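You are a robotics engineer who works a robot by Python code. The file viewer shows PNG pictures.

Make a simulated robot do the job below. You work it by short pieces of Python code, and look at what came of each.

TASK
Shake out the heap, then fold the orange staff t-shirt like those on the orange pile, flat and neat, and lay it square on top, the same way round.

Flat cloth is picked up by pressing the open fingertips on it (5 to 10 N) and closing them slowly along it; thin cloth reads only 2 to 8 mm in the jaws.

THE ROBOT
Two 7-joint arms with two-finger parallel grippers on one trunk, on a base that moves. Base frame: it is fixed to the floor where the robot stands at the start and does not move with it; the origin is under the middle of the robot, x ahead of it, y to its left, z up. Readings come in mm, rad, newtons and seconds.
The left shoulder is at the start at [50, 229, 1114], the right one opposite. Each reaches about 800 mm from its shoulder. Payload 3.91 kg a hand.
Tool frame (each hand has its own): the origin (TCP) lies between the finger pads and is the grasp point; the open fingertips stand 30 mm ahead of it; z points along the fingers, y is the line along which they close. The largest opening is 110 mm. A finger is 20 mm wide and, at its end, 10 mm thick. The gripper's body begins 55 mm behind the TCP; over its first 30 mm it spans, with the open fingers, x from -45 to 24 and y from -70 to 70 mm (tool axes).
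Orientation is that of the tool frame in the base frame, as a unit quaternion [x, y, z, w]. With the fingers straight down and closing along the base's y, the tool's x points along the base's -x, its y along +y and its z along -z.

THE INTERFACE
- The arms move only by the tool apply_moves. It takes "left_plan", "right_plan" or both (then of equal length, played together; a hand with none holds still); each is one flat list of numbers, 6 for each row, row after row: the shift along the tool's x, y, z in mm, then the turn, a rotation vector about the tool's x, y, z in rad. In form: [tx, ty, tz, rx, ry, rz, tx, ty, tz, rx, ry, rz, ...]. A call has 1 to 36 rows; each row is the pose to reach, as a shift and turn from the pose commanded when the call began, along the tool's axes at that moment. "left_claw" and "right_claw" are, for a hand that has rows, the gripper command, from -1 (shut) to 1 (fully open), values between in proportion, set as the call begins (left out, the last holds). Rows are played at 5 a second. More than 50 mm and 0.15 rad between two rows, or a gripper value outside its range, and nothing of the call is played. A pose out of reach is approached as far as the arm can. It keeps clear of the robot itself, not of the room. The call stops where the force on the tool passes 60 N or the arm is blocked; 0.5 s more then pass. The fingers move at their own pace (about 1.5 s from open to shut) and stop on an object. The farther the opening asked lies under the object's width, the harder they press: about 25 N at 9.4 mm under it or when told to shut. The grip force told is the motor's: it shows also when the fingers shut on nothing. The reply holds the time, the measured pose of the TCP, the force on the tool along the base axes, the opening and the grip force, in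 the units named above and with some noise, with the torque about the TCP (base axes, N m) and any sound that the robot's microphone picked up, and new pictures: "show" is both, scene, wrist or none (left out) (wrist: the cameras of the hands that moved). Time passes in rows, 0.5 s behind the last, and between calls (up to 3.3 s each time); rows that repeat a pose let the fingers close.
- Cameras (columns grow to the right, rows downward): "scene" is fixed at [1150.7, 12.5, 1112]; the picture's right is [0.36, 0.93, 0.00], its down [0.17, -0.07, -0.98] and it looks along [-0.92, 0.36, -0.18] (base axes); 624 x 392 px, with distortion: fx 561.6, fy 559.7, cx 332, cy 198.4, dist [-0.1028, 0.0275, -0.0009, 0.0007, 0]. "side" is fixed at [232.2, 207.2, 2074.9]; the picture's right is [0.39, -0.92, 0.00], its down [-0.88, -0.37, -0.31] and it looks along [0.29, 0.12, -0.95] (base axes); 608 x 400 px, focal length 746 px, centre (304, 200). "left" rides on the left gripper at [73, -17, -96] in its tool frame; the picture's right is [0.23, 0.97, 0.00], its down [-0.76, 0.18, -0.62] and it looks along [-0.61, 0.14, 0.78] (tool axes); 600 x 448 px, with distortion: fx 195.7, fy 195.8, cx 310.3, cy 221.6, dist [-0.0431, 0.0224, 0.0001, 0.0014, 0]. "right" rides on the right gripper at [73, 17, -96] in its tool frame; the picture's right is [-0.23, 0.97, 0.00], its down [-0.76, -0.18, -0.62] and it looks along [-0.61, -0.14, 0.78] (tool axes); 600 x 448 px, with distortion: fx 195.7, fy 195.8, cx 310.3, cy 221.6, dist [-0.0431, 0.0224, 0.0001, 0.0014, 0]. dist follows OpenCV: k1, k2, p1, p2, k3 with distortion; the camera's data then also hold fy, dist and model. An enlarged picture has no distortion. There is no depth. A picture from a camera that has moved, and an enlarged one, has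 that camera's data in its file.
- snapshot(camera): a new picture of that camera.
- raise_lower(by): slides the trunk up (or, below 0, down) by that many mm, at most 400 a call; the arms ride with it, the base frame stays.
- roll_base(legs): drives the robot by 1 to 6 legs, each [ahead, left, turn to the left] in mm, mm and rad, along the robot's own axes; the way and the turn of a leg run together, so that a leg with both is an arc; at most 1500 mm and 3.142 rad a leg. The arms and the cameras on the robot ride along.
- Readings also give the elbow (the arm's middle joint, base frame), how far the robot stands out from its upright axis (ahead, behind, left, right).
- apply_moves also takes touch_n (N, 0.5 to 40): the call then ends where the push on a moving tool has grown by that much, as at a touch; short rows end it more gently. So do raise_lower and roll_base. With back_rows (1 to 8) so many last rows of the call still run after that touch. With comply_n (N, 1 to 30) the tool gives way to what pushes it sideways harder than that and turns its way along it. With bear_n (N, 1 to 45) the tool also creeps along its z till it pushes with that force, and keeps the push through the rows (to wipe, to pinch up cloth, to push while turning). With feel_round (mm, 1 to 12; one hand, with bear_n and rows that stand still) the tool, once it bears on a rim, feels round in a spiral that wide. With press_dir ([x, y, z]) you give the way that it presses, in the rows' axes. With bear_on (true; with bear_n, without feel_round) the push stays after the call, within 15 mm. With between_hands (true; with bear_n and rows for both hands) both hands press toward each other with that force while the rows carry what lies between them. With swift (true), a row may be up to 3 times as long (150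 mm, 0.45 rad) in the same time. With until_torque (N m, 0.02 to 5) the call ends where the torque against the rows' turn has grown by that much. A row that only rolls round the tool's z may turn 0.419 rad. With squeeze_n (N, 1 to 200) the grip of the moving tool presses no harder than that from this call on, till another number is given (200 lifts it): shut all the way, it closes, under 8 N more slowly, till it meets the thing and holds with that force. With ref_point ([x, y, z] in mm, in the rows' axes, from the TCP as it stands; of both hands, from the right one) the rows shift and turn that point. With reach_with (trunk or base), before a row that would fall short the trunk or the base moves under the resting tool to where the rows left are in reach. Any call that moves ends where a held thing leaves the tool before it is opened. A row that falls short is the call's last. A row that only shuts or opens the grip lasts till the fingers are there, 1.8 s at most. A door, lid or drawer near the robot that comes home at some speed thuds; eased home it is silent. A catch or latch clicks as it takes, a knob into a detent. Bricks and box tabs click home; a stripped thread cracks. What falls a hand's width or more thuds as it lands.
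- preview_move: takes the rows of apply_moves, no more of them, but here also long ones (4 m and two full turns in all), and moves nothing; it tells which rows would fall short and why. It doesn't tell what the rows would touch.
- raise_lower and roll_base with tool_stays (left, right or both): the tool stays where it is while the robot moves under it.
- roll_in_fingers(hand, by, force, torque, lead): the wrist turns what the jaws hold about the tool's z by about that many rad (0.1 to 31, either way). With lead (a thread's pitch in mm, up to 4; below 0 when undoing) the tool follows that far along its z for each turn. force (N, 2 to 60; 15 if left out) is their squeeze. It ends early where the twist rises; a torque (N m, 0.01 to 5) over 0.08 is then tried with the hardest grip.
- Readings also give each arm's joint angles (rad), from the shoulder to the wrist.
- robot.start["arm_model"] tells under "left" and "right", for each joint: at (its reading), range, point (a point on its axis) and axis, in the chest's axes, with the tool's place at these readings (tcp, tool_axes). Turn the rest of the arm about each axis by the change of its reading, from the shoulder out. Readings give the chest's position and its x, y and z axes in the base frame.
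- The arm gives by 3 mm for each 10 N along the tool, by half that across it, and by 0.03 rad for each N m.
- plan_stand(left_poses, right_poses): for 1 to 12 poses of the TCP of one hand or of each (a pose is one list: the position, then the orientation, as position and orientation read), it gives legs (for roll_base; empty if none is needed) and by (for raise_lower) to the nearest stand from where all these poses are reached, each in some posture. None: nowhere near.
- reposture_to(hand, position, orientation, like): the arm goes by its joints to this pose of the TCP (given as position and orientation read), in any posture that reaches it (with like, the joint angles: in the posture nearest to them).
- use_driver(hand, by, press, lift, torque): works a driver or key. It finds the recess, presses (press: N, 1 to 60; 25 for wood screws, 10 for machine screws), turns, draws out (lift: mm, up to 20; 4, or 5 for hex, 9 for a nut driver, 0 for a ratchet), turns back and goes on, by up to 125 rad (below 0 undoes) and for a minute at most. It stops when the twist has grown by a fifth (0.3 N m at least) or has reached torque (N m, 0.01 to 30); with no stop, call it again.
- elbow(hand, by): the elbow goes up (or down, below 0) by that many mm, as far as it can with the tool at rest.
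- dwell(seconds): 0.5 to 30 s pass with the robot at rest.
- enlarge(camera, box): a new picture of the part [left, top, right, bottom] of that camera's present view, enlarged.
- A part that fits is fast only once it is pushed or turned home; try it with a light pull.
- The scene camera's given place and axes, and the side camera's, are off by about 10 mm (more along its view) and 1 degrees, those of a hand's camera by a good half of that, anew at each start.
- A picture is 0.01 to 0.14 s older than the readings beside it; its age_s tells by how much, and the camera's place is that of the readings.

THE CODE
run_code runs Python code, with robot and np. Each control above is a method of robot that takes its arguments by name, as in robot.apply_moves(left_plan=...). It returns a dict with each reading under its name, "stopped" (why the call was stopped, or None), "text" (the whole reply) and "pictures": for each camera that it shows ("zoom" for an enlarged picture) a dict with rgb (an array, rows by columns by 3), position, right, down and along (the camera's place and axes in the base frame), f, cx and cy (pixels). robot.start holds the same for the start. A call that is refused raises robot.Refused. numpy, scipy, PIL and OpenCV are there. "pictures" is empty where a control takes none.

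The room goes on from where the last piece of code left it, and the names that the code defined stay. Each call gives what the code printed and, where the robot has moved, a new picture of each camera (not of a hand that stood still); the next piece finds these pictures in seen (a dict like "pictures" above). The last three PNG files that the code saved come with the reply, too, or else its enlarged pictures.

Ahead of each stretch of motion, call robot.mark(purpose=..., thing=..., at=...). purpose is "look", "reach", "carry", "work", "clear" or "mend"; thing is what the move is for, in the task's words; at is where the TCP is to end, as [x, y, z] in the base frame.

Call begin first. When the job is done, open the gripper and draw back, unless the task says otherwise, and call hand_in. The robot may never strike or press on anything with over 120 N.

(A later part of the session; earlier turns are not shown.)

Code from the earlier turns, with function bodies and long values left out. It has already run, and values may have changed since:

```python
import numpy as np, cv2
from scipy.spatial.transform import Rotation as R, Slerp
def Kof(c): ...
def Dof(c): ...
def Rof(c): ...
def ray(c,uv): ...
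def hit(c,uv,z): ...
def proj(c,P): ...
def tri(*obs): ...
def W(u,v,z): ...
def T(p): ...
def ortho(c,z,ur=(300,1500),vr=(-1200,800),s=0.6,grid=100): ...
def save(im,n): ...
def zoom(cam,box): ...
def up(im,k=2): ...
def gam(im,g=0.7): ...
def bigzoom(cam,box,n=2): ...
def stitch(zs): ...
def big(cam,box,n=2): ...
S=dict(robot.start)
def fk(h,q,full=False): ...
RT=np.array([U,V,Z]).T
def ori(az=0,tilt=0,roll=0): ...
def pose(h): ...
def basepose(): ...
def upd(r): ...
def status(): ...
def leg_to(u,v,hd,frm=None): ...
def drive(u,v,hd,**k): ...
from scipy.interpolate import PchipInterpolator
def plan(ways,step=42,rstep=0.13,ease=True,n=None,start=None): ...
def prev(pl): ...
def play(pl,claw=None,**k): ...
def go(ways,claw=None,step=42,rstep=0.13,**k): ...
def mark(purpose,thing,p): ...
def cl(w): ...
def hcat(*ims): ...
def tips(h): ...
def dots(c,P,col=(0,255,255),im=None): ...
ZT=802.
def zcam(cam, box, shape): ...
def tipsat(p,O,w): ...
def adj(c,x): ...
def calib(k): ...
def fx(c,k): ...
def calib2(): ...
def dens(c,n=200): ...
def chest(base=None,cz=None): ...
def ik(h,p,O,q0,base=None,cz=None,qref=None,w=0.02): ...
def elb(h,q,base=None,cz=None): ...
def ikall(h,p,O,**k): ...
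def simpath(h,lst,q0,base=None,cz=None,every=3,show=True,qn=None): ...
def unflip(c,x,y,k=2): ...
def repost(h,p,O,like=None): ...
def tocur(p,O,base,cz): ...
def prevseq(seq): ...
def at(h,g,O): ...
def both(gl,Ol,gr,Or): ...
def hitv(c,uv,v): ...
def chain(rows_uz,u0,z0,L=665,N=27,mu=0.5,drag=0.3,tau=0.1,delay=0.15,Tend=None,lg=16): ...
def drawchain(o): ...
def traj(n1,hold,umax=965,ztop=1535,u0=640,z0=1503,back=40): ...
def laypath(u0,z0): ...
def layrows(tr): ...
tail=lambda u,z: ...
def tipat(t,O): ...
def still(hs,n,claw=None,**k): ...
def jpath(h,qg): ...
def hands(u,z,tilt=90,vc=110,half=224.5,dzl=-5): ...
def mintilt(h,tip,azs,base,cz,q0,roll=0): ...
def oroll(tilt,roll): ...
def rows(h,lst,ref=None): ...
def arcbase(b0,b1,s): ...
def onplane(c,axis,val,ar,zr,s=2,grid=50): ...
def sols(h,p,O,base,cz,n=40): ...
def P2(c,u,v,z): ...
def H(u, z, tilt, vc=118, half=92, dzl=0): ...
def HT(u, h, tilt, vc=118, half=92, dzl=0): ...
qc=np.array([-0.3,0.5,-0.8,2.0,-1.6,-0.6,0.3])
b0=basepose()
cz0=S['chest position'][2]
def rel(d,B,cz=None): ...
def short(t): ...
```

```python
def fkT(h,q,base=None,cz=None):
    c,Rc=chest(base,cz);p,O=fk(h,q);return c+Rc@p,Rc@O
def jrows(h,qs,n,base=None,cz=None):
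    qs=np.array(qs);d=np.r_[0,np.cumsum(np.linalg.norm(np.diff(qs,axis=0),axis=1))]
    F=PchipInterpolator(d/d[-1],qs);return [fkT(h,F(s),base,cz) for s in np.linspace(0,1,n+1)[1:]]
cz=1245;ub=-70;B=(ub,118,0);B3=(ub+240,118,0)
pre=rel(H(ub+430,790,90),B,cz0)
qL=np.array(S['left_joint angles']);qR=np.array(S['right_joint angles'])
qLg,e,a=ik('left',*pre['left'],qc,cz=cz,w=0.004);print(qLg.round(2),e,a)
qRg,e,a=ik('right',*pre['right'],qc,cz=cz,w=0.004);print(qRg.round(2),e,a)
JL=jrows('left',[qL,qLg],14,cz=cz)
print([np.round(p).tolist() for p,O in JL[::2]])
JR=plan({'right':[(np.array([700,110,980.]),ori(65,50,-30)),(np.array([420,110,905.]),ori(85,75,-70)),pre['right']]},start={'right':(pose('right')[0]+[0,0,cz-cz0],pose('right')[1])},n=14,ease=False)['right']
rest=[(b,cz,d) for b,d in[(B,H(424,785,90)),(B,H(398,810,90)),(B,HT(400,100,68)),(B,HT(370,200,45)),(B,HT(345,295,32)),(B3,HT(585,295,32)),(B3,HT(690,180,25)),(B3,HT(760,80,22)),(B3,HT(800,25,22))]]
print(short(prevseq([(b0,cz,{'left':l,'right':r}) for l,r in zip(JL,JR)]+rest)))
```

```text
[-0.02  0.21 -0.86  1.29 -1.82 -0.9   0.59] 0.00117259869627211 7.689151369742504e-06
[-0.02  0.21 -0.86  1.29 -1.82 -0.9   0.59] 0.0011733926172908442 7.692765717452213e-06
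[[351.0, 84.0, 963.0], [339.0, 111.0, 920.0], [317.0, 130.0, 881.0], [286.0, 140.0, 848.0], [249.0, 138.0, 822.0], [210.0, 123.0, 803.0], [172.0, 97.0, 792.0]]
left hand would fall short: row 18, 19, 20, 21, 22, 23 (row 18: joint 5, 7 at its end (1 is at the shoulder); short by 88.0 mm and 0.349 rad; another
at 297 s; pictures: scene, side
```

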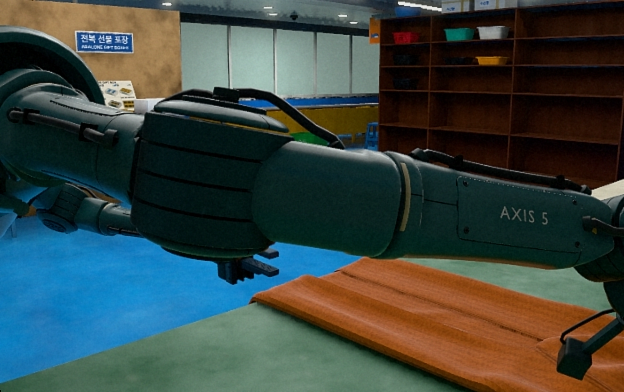

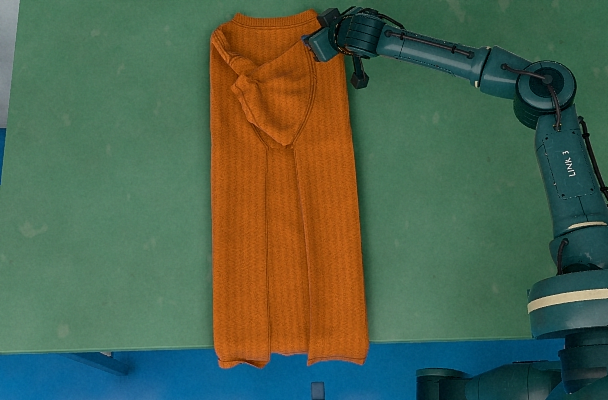

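```python
mark('clear','orange staff t-shirt',pose('right')[0]+[0,0,174])
upd(robot.raise_lower(by=174));status()
sd=fx(big('side',[90,0,520,400],2),'side');save(ortho(sd,ZT+8,ur=(360,1130),vr=(-160,380),s=1.3,grid=50),'b.png')
cr=robot.snapshot(camera='right')['pictures']['right']
save(gam(ortho(cr,ZT+14,ur=(780,1120),vr=(-40,280),s=2.5,grid=50)),'a.png')
```

```text
left [352.   72.  984.8] z [ 1.   -0.   -0.03] y [ 0.03 -0.    1.  ] F [ 0.5 -0.2 -0.5] w 19.7 gf 0.1 q [ 0.74  0.39 -1.24  1.51 -0.67  0.54 -0.12] elb [ -86.  -92. 1031.]
right [1019.5   47.  1016. ] z [ 0.5   0.36 -0.79] y [-0.59  0.81 -0.  ] F [-0.   0.4 -0.2] w 40.5 gf 0.1 q [ 0.51  1.5  -0.7   1.1   1.19 -0.82  0.69] elb [ 778. -277. 1223.]
base [ 240.7 -352.5   89.2] chest z 1244.6 stopped None t 300.2
at 300 s; pictures: scene, right, left, side, b.png, a.png
```

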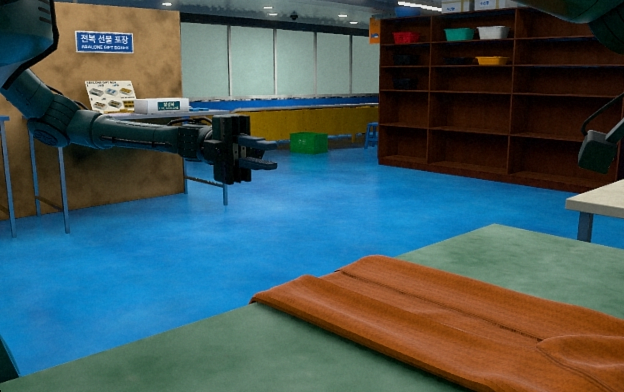

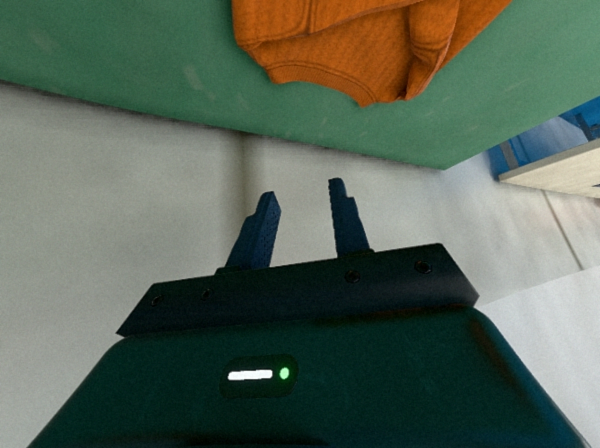

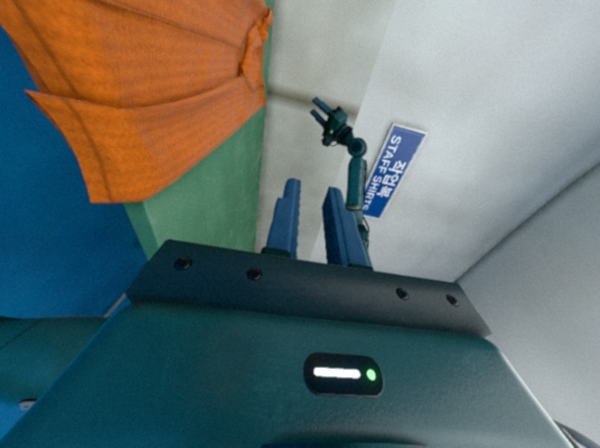

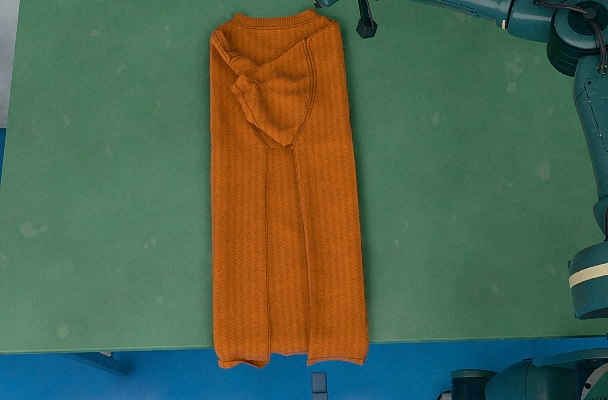

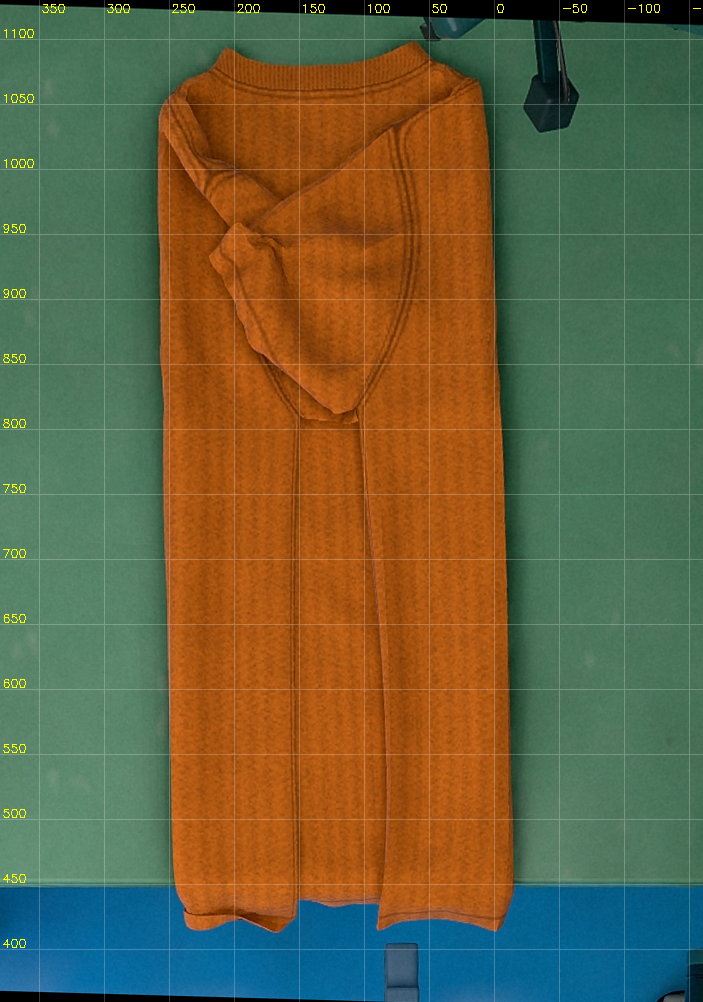

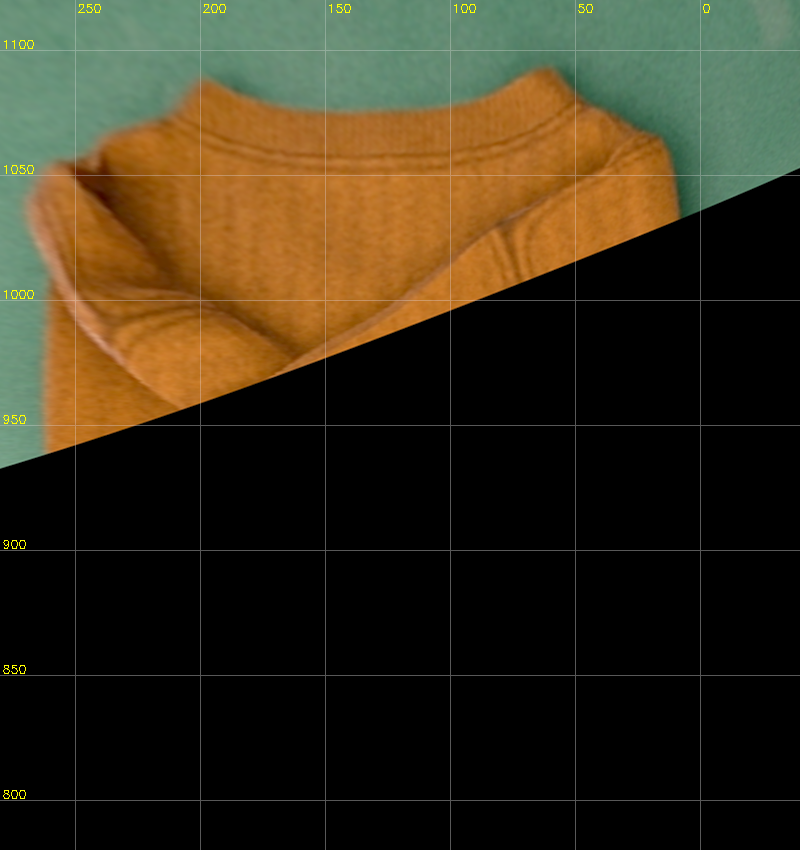

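```python
cz0=S['chest position'][2]
pre=rel(H(ub+430,790,90),B,cz0);print(pre['left'][0],pre['right'][0]);print(jpath('left',qLg))
mark('reach','hem of the orange staff t-shirt',(360,210,790))
repost('left',*pre['left'],like=qLg);status()
JR=plan({'right':[(np.array([700,100,975.]),ori(65,50,-30)),(np.array([410,100,905.]),ori(85,75,-70)),pre['right']]},step=48,rstep=0.14)
print(len(JR['right']),[np.round(p).tolist() for p,O in JR['right'][-9:]])
rest=[(b,cz0,d) for b,d in[(B,H(424,785,90)),(B,H(398,810,90)),(B,HT(400,100,68)),(B,HT(370,200,45)),(B,HT(345,295,32)),(B3,HT(585,295,32)),(B3,HT(690,180,25)),(B3,HT(760,80,22)),(B3,HT(800,25,22))]]
print(short(prevseq([(basepose(),cz0,{'left':pose('left'),'right':r}) for r in JR['right']]+rest)))
```

```text
[154.98547926  78.7941846  790.        ] [338.96571637  76.09745493 790.        ]
[[383, 68, 984], [378, 100, 943], [363, 128, 905], [338, 149, 871], [306, 161, 842], [269, 164, 819], [230, 156, 802], [191, 137, 793], [155, 109, 790]]
left [154.8  78.9 790.6] z [0.01 1.   0.  ] y [0. 0. 1.] F [ 0.8 -0.  -0.8] w 19.7 gf 0.1 q [-0.02  0.22 -0.87  1.3  -1.81 -0.92  0.58] elb [ -41. -288.  939.]
right [1019.5   47.  1016.4] z [ 0.5   0.36 -0.79] y [-0.59  0.81 -0.01] F [-0.   0.7 -0.4] w 40.5 gf 0.1 q [ 0.51  1.5  -0.7   1.1   1.19 -0.82  0.69] elb [ 778. -277. 1223.]
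base [ 240.7 -352.5   89.2] chest z 1244.9 stopped None t 302.7
19 [[561.0, 100.0, 952.0], [519.0, 100.0, 944.0], [481.0, 100.0, 934.0], [445.0, 100.0, 922.0], [415.0, 100.0, 908.0], [389.0, 98.0, 886.0], [366.0, 90.0, 852.0], [347.0, 81.0, 811.0], [339.0, 76.0, 790.0]]
every row is in reach
at 303 s; pictures: scene, left, side
```

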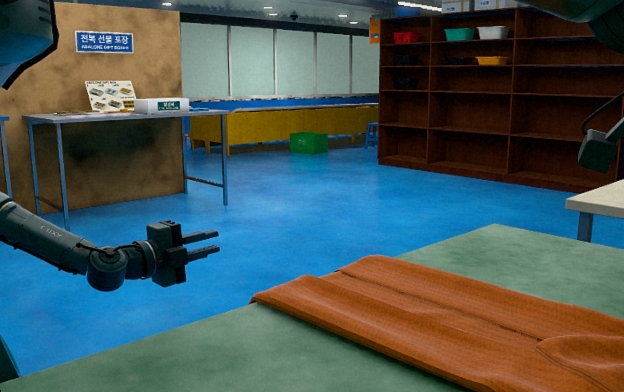

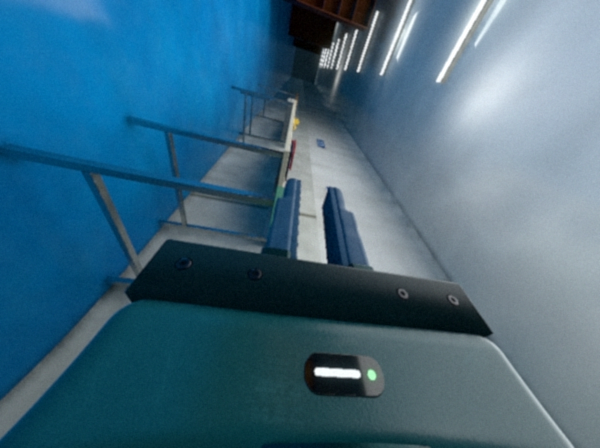

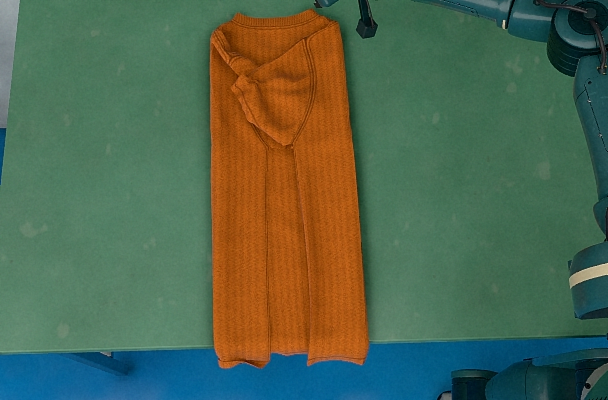

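```python
JR=plan({'right':[(np.array([700,100,985.]),ori(65,50,-30)),(np.array([430,95,935.]),ori(85,75,-70)),(pre['right'][0]+[0,0,85],pre['right'][1])]},step=48,rstep=0.14)
t=prev(JR);print(t);assert 'every row' in t
b0=basepose();B=(-70,118,0)
for s in np.linspace(0,1,7):
    b=arcbase(b0,B,s);Rb=R.from_euler('z',b[2],degrees=True).as_matrix()
    print(np.round(b),[(np.array([b[0],b[1],0])+Rb@np.array(x)).round()[:2].tolist() for x in[(460,92,0),(460,-92,0),(334,-190,0),(-110,-175,0),(-300,-280,0)]])
play(JR,claw={'right':cl(64)})
drive(*B);status()
sd=fx(big('side',[90,0,520,400],2),'side');save(ortho(sd,ZT+8,ur=(360,1130),vr=(-160,380),s=1.3,grid=50),'b.png')
```

```text
every row is in reach
[ 241. -353.   89.] [[155.0, 109.0], [339.0, 106.0], [436.0, -21.0], [414.0, -465.0], [516.0, -657.0]]
[ 143. -318.   74.] [[179.0, 150.0], [356.0, 100.0], [416.0, -48.0], [281.0, -471.0], [331.0, -683.0]]
[  57. -259.   59.] [[212.0, 183.0], [370.0, 90.0], [390.0, -68.0], [152.0, -443.0], [145.0, -660.0]]
[ -11. -181.   45.] [[252.0, 207.0], [381.0, 76.0], [360.0, -82.0], [33.0, -383.0], [-28.0, -591.0]]
[-57. -88.  30.] [[297.0, 220.0], [388.0, 61.0], [328.0, -87.0], [-65.0, -294.0], [-178.0, -479.0]]
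[-77.  14.  15.] [[344.0, 221.0], [391.0, 43.0], [295.0, -84.0], [-138.0, -183.0], [-295.0, -333.0]]
[-70. 118.   0.] [[390.0, 210.0], [390.0, 26.0], [264.0, -72.0], [-180.0, -57.0], [-370.0, -162.0]]
left [355.4 214.  790.6] z [ 1.   -0.01 -0.  ] y [0. 0. 1.] F [-0.1 -0.6 -0.7] w 19.7 gf 0.1 q [-0.02  0.22 -0.87  1.3  -1.81 -0.91  0.58] elb [-12. 409. 939.]
right [354.5  30.7 877.7] z [ 1.   -0.01  0.  ] y [ 0.    0.01 -1.  ] F [ 0.4  0.  -0.7] w 64.5 gf 0.0 q [ 0.4   0.51 -1.48  1.69 -1.18 -1.34  0.33] elb [  85. -236.  987.]
base [-72.1 128.2  -0.6] chest z 1244.9 stopped None t 312.6
at 313 s; pictures: scene, right, left, side, b.png
```

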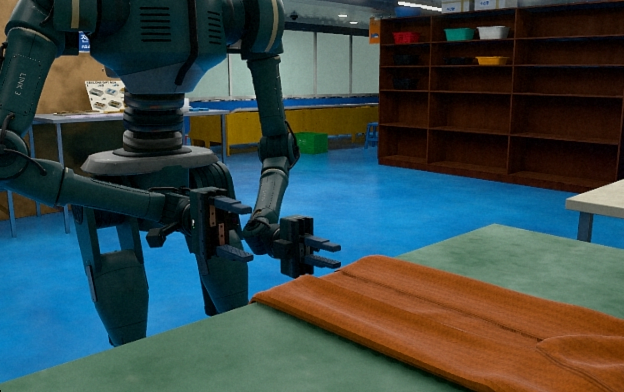

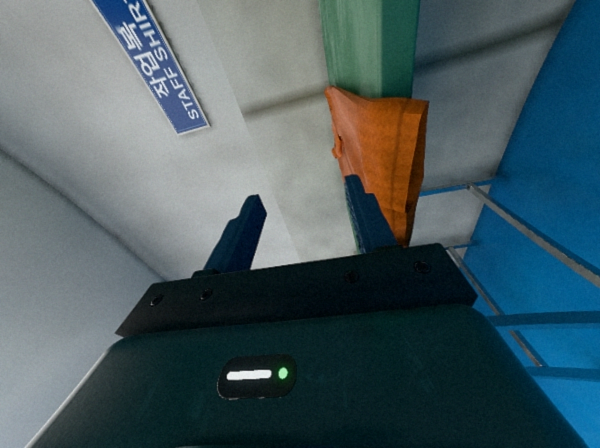

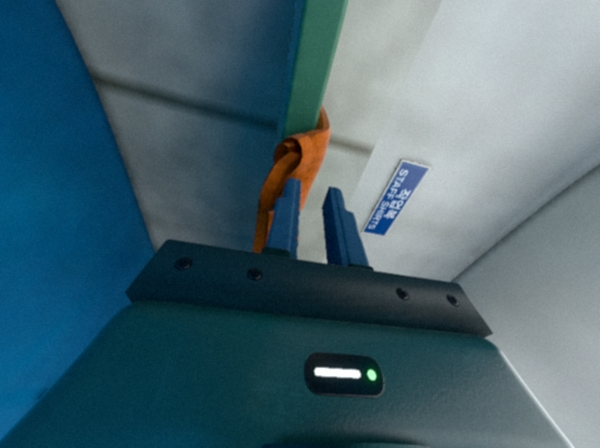

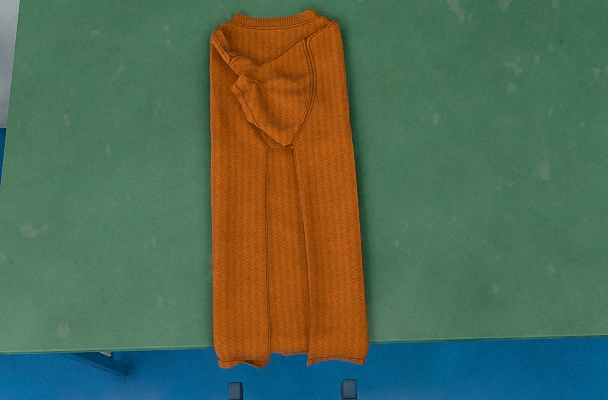

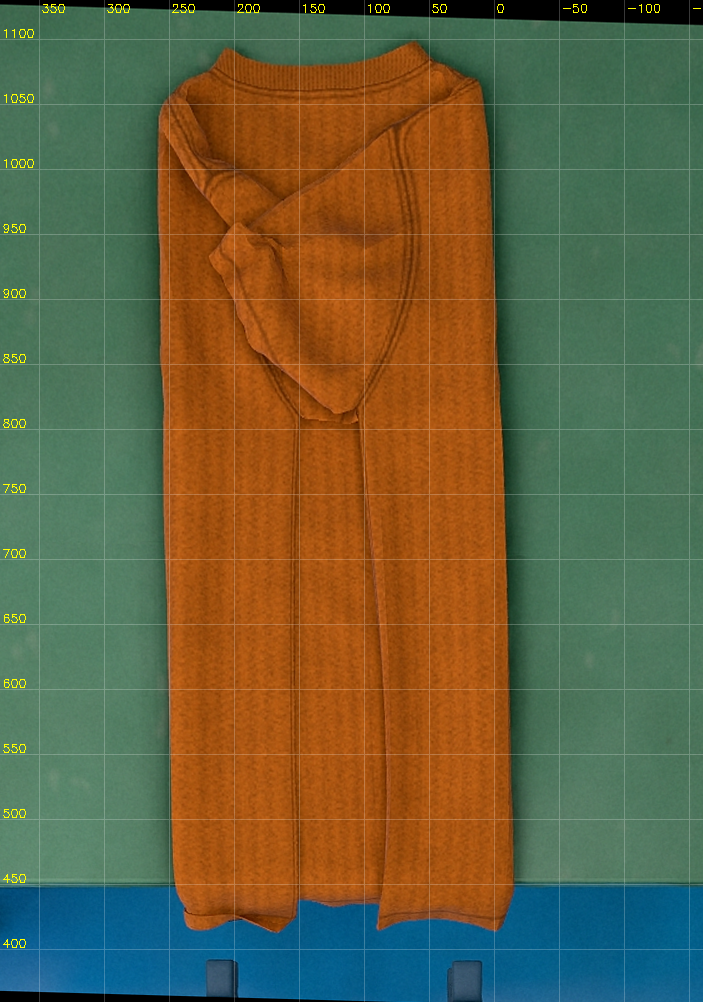

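```python
OL=ori(0,90,90);OR=ori(0,90,-90)
pl=plan({'left':[((368,217,776),OL)],'right':[((374,28,786),OR)]},step=25);t=prev(pl);print(t);assert 'every row' in t
mark('reach','hem of the orange staff t-shirt',(424,28,786))
play(pl,claw={'left':cl(76),'right':cl(76)});status()
cL=zoom('left',[200,70,420,235]);save(gam(cL['rgb']),'a.png')
cR=zoom('right',[200,70,420,235]);save(gam(cR['rgb']),'c.png')
z3=fx(zoom('side',[200,320,380,400]),'side');save(gam(ortho(z3,ZT-10,ur=(380,480),vr=(-30,270),s=3.5,grid=20)),'b.png')
```

```text
every row is in reach
left [367.5 216.6 775.6] z [ 1. -0. -0.] y [0. 0. 1.] F [-0.1 -0.7 -1. ] w 75.6 gf 0.1 q [ 0.03  0.19 -0.88  1.19 -1.83 -0.93  0.65] elb [  2. 400. 938.]
right [373.8  27.6 786.6] z [ 1. -0.  0.] y [ 0.  0. -1.] F [ 0.4 -0.1 -0.5] w 76.4 gf 0.2 q [ 0.38  0.35 -1.5   1.24 -1.29 -1.26  0.63] elb [  87. -191.  969.]
base [-72.2 128.   -0.5] chest z 1244.7 stopped None t 314.3
at 314 s; pictures: scene, right, left, side, a.png, c.png, b.png
```

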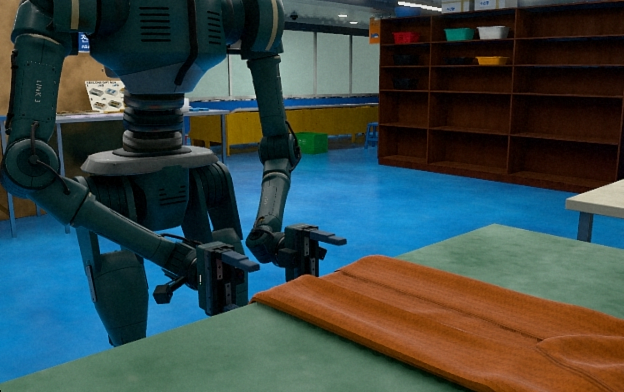

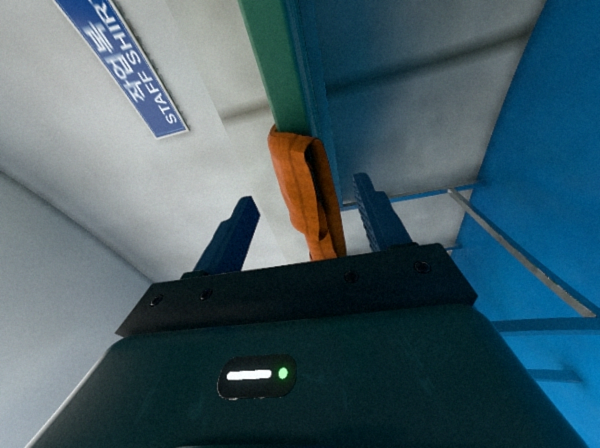

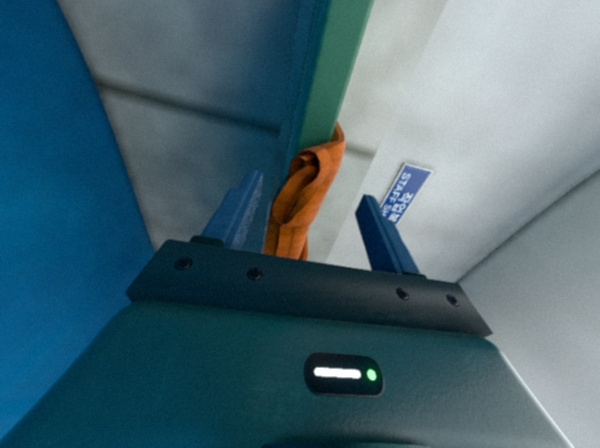

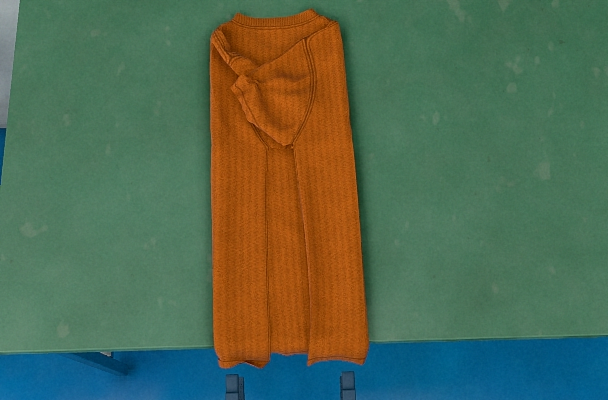

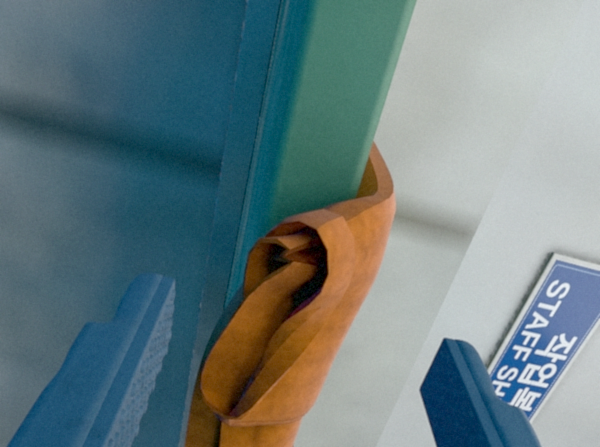

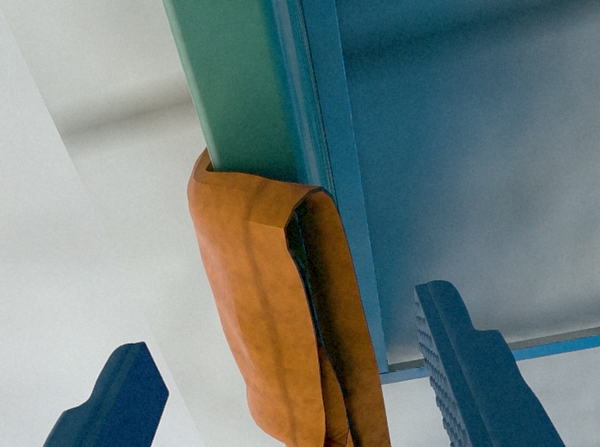

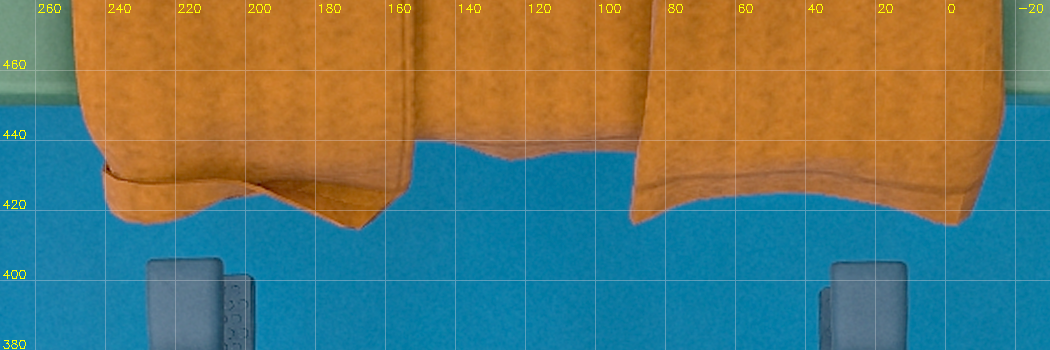

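```python
def onu(c,uv,uu):
    p0=T(c['position']);d=RT.T@ray(c,uv)[0];return (p0+d*((uu-p0[0])/d[0])).round(1)
print('L cam',T(cL['position']),tips('left')@RT)
for n,uv,uu in[('top edge',(385,100),445),('bot edge',(290,150),445),('under',(247,265),436),('under',(240,310),436),('under',(203,380),425),('under mid',(190,440),438),('flap top',(325,270),412),('cloth top',(395,200),445),('lowfinger',(174,280),397.5),('upfinger',(445,340),397.5),('rail bottom',(222,160),480),('rail top',(262,150),480)]: print('  ',n,onu(cL,uv,uu))
print('R cam',T(cR['position']),tips('right')@RT)
for n,uv,uu in[('top edge',(185,80),450),('bot edge',(272,80),450),('under',(332,195),440),('under',(355,280),442),('under',(385,430),442),('flap',(287,230),416),('flap',(315,340),424),('cloth top',(188,195),450),('lowfinger',(416,288),404),('upfinger',(143,343),404),('rail bottom',(352,150),480),('rail top',(322,150),480)]: print('  ',n,onu(cR,uv,uu))
```

```text
L cam [272.10977389 289.7715841  758.9       ] [[397.4962586  216.51639016 732.78743824]
 [397.5324929  216.68362362 818.38726721]]
   top edge [445.  272.8 787.3]
   bot edge [445.  253.7 763.4]
   under [436.  218.5 756.8]
   under [436.  201.7 757.1]
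   under [425.  176.9 748.6]
   under mid [438.  134.7 745.8]
   flap top [412.  232.5 778.9]
   cloth top [445.  247.1 799.5]
   lowfinger [397.5 227.  739.7]
   upfinger [397.5 226.3 814.6]
   rail bottom [480.  237.3 740.6]
   rail top [480.  244.  754.4]
R cam [277.73772083 -44.94939853 769.9       ] [[403.76716639  27.54257881 829.8       ]
 [403.76716639  27.54257881 743.4       ]]
   top edge [450.  -34.6 806.1]
   bot edge [450.  -29.  782.2]
   under [440.    2.4 771.6]
   under [442.   31.8 769.3]
   under [442.  100.6 768.1]
   flap [416.    1.5 784.8]
   flap [424.   41.  785.5]
   cloth top [450.   -5.1 816.4]
   lowfinger [404.   19.9 754.3]
   upfinger [404.   19.2 830.8]
   rail bottom [4.800e+02 6.000e-01 7.621e+02]
   rail top [480.   -1.8 772.6]
at 314 s; pictures: none, as the robot has not moved
```

```python
pl=plan({'left':[((422,217,778),OL)],'right':[((428,29,789),OR)]},step=12);t=prev(pl);print(t);assert 'every row' in t
play(pl,touch_n=6)
if not S['stopped']:
    pl=plan({'left':[((416,217,788),OL),((406,217,797),OL),((398,217,811),OL)],'right':[((422,29,800),OR),((412,29,810),OR),((404,29,825),OR)]},step=8)
    t=prev(pl);print(t);assert 'every row' in t
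    play(pl)
status()
cL=zoom('left',[200,100,420,265]);save(gam(cL['rgb']),'a.png')
cR=zoom('right',[200,100,420,265]);save(gam(cR['rgb']),'c.png')
z3=fx(zoom('side',[200,320,380,400]),'side');save(gam(ortho(z3,ZT,ur=(380,480),vr=(-30,270),s=3.5,grid=20)),'b.png')
```

```text
every row is in reach
every row is in reach
left [398.1 217.  810.8] z [ 1.   -0.    0.01] y [-0.01 -0.01  1.  ] F [-0.1 -0.7 -0.9] w 75.6 gf 0.1 q [ 0.06  0.2  -0.83  1.3  -1.75 -0.84  0.52] elb [ 11. 404. 939.]
right [403.8  29.1 824.3] z [1. 0. 0.] y [ 0. -0. -1.] F [ 0.6 -0.1 -0.8] w 76.4 gf 0.0 q [ 0.45  0.39 -1.47  1.35 -1.21 -1.22  0.52] elb [ 103. -203.  980.]
base [-72.2 128.   -0.5] chest z 1244.8 stopped None t 318.8
at 319 s; pictures: scene, right, left, side, a.png, c.png, b.png
```

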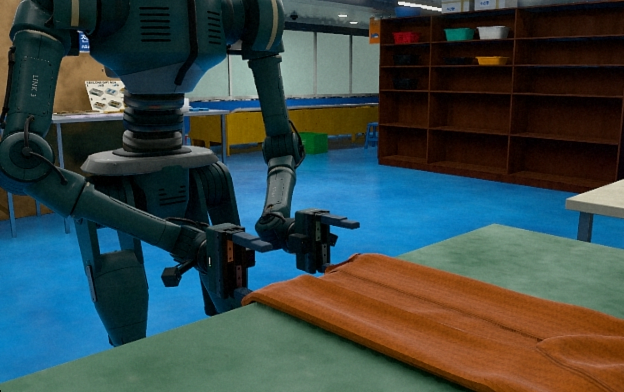

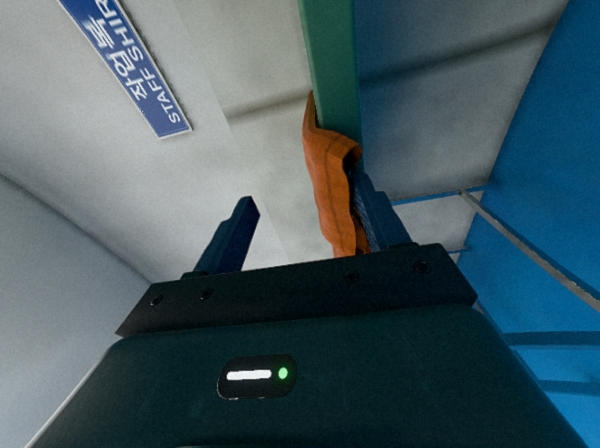

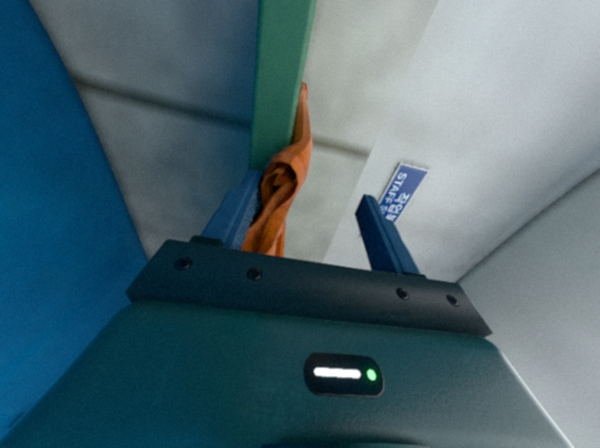

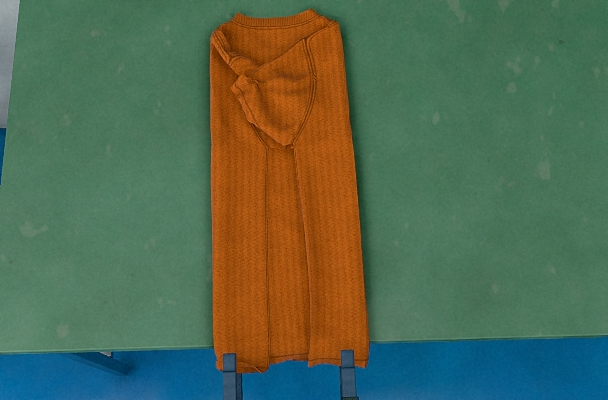

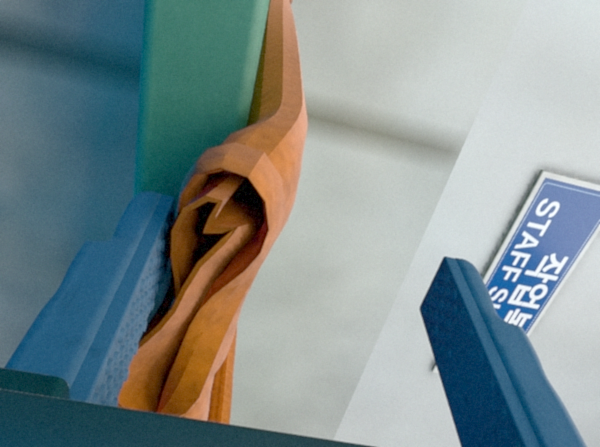

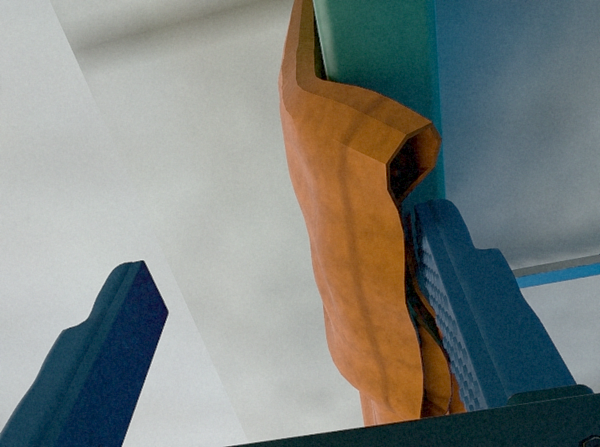

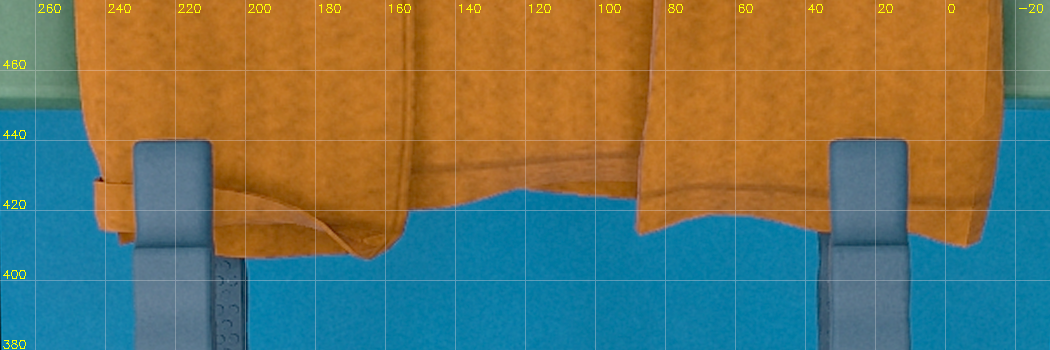

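```python
zs=[0,-2,-6,-11,-15,-16,-16]
pl={'left':[(np.array([398.+min(i,3),217,811+z]),OL) for i,z in enumerate(zs)],'right':[(np.array([404.+min(i,3),29,825+z]),OR) for i,z in enumerate(zs)]}
play(pl,claw={'left':-1,'right':-1});status()
cL=zoom('left',[200,100,420,265]);save(gam(cL['rgb']),'a.png')
cR=zoom('right',[200,100,420,265]);save(gam(cR['rgb']),'c.png')
z3=fx(zoom('side',[200,320,380,400]),'side');save(gam(ortho(z3,ZT+8,ur=(380,480),vr=(-30,270),s=3.5,grid=20)),'b.png')
```

```text
left [400.7 216.9 795.1] z [ 1.   -0.   -0.01] y [0.01 0.   1.  ] F [-0.1 -0.4 -0.8] w 5.4 gf 24.7 q [ 0.08  0.19 -0.84  1.22 -1.77 -0.86  0.58] elb [ 18. 398. 939.]
right [406.9  29.1 809.4] z [ 1. -0.  0.] y [ 0.  0. -1.] F [ 0.3 -0.  -0.4] w 4.1 gf 25.0 q [ 0.45  0.36 -1.47  1.27 -1.23 -1.21  0.58] elb [ 104. -193.  977.]
base [-72.2 128.   -0.5] chest z 1244.8 stopped None t 320.5
at 322 s; pictures: scene, right, left, side, a.png, c.png, b.png
```

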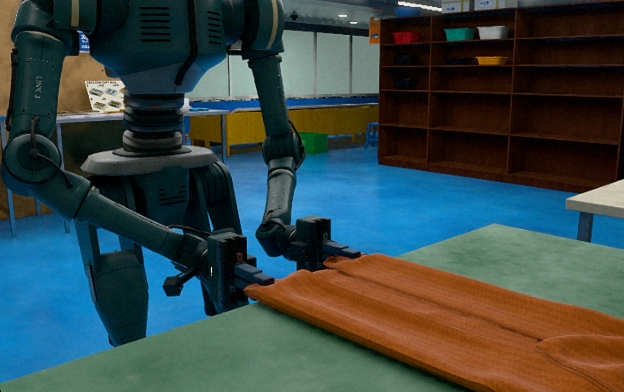

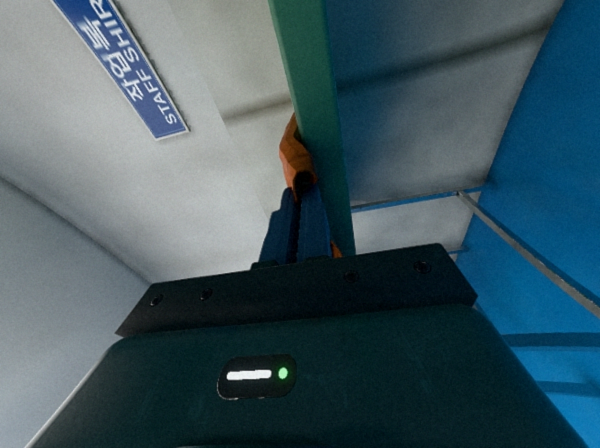

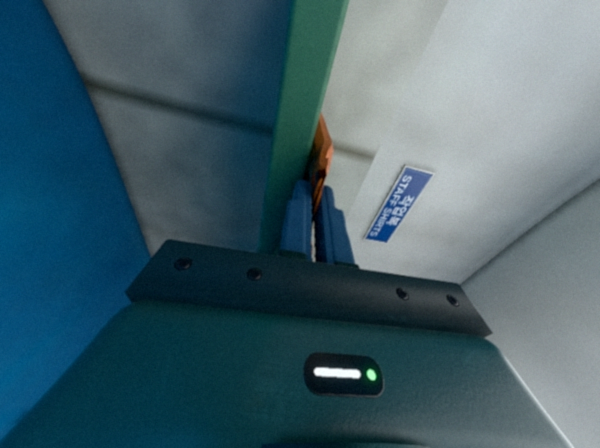

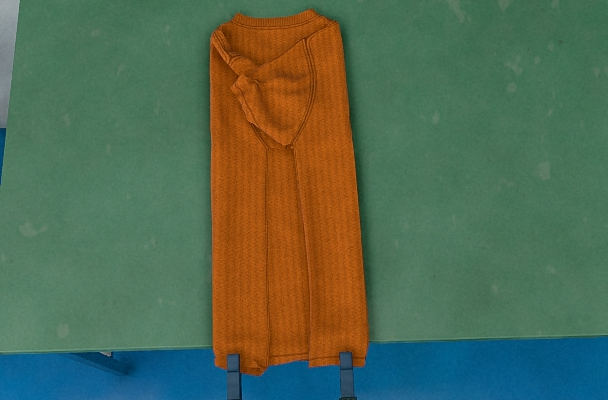

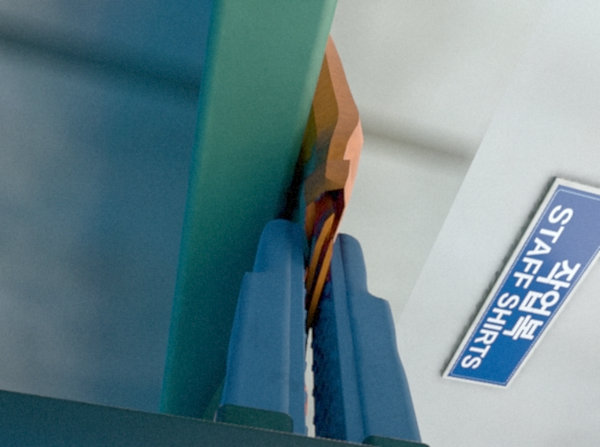

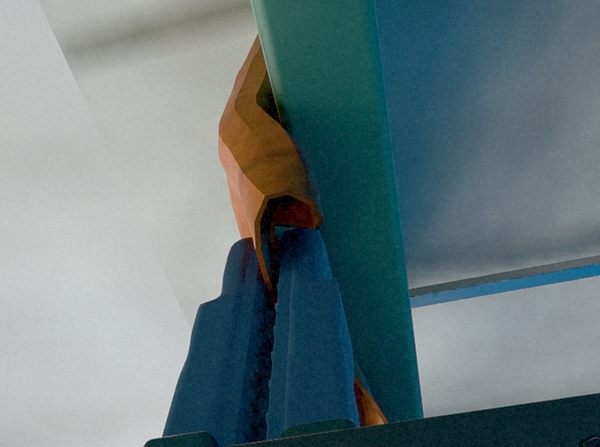

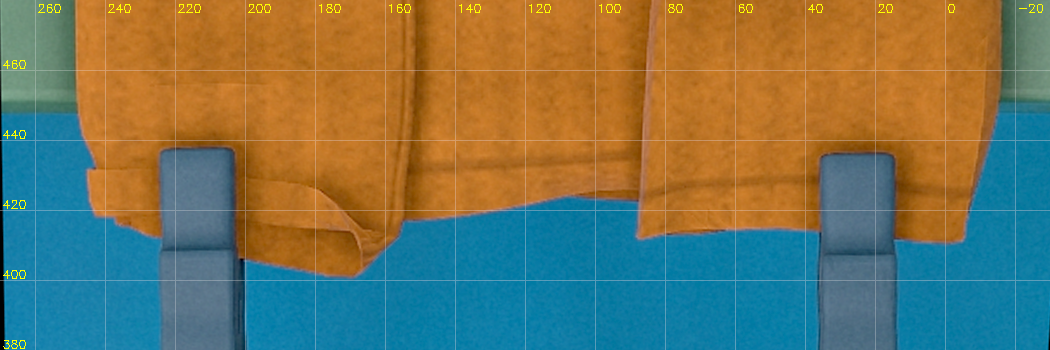

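```python
def HH(u,h,tilt,vc=123,half=94,dl=(-7,0,-13)):
    return {'left':tipat(np.array([u,vc+half,ZT+h])+dl,ori(0,tilt,90)),'right':tipat((u,vc-half,ZT+h),ori(0,tilt,-90))}
def ways(*ds): return {h:[d[h] for d in ds] for h in('left','right')}
pl=plan(ways(HH(418,55,76),HH(392,135,58),HH(366,215,42),HH(345,280,32)),step=22,rstep=0.09)
t=prev(pl);print(len(pl['left']),t);assert 'every row' in t
mark('work','hem of the orange staff t-shirt',HH(785,25,20)['right'][0])
play(pl);status()
sd=fx(big('side',[90,0,520,400],2),'side');save(ortho(sd,ZT+8,ur=(360,1000),vr=(-160,380),s=1.5,grid=50),'b.png')
```

```text
16 every row is in reach
left [ 321.5  216.5 1094.5] z [ 0.53 -0.   -0.85] y [0.85 0.   0.53] F [ 0.2 -0.8 -0.5] w 5.4 gf 24.9 q [ 1.63  0.62 -1.59  2.33  1.06 -1.63  0.14] elb [ 245.  517. 1260.]
right [ 329.3   27.5 1107.4] z [ 0.53  0.   -0.85] y [-0.85 -0.   -0.53] F [ 0.3 -0.  -1. ] w 3.8 gf 24.7 q [ 1.12  0.51 -1.04  2.3   0.83 -2.   -0.21] elb [ 229. -241. 1133.]
base [-72.2 128.   -0.5] chest z 1245.6 stopped None t 327.7
at 330 s; pictures: scene, right, left, side, b.png
```

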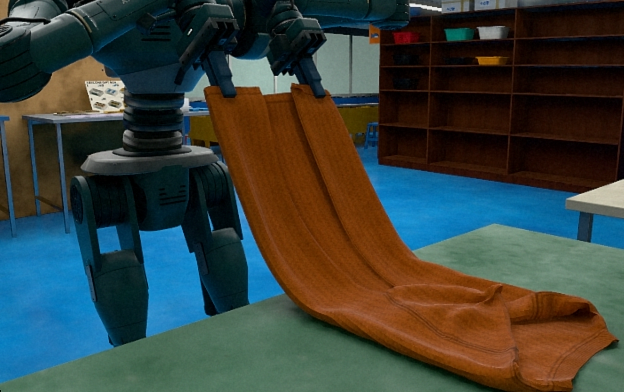

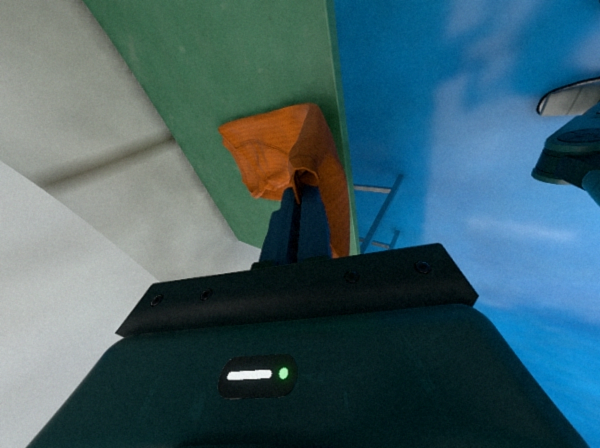

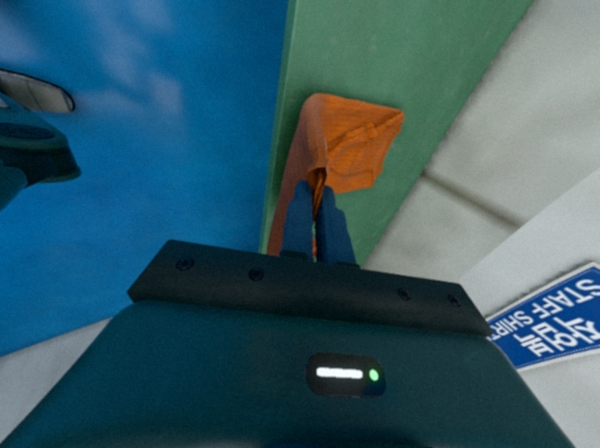

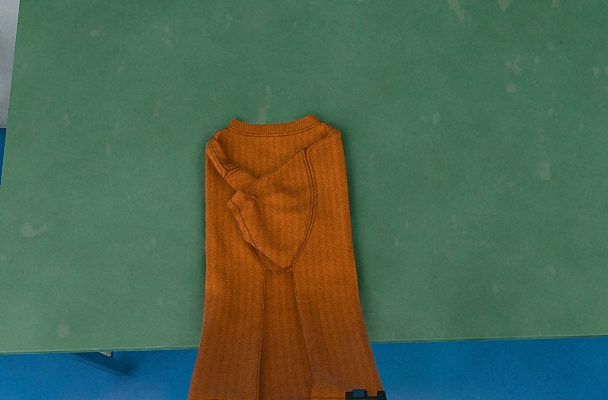

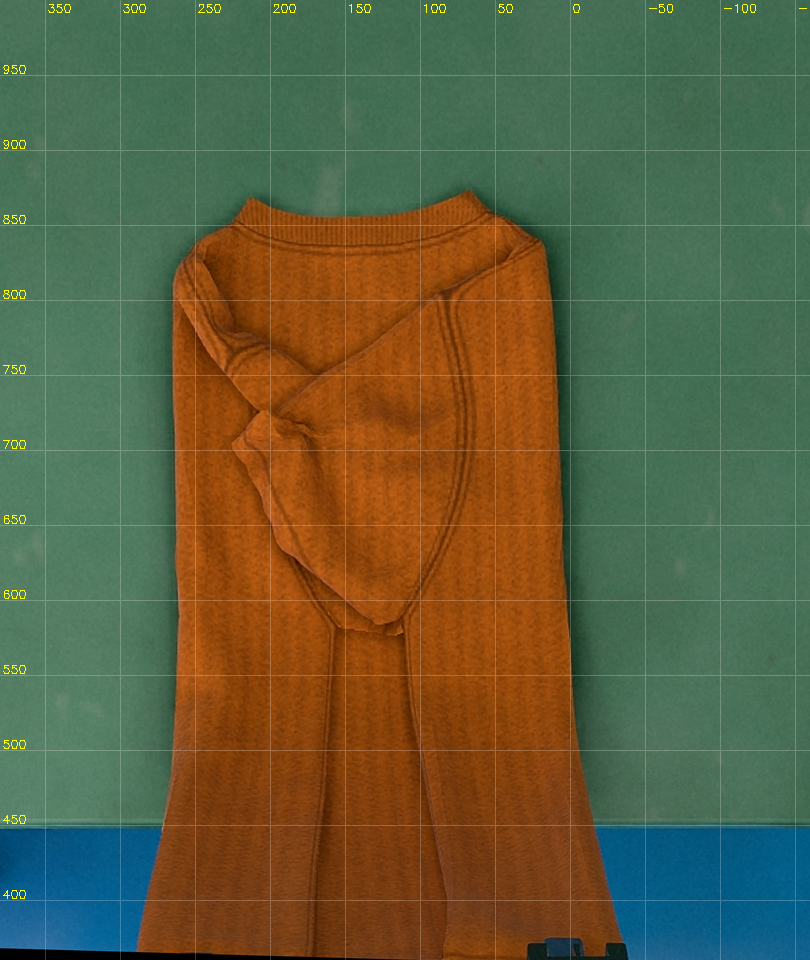

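```python
drive(128,138,0);status()
sd=fx(big('side',[90,0,520,400],2),'side');save(ortho(sd,ZT+8,ur=(360,1000),vr=(-160,380),s=1.5,grid=50),'b.png')
b=basepose();cz0=S['chest position'][2];B4=(245,b[1],b[2])
seq=[(b,cz0,HH(600,228,28,136)),(b,cz0,HH(665,163,20,138)),(B4,cz0,HH(665,163,20,138)),(B4,cz0,HH(730,100,10,140)),(B4,cz0,HH(790,45,4,142)),(B4,cz0,HH(805,28,4,142))]
print(short(prevseq(seq)))
```

```text
left [ 517.1  227.9 1093.9] z [ 0.53  0.   -0.85] y [0.85 0.01 0.53] F [ 0.3 -0.8 -0.5] w 5.4 gf 25.3 q [ 1.63  0.62 -1.59  2.33  1.06 -1.63  0.14] elb [ 439.  528. 1260.]
right [ 526.    39.4 1106.8] z [ 0.53  0.01 -0.85] y [-0.85 -0.   -0.53] F [-0.  -0.1 -0.7] w 3.8 gf 25.1 q [ 1.12  0.51 -1.03  2.3   0.83 -2.01 -0.21] elb [ 426. -230. 1132.]
base [123.6 137.7  -0.2] chest z 1245.7 stopped None t 334.4
every row is in reach
at 336 s; pictures: scene, right, left, side, b.png
```

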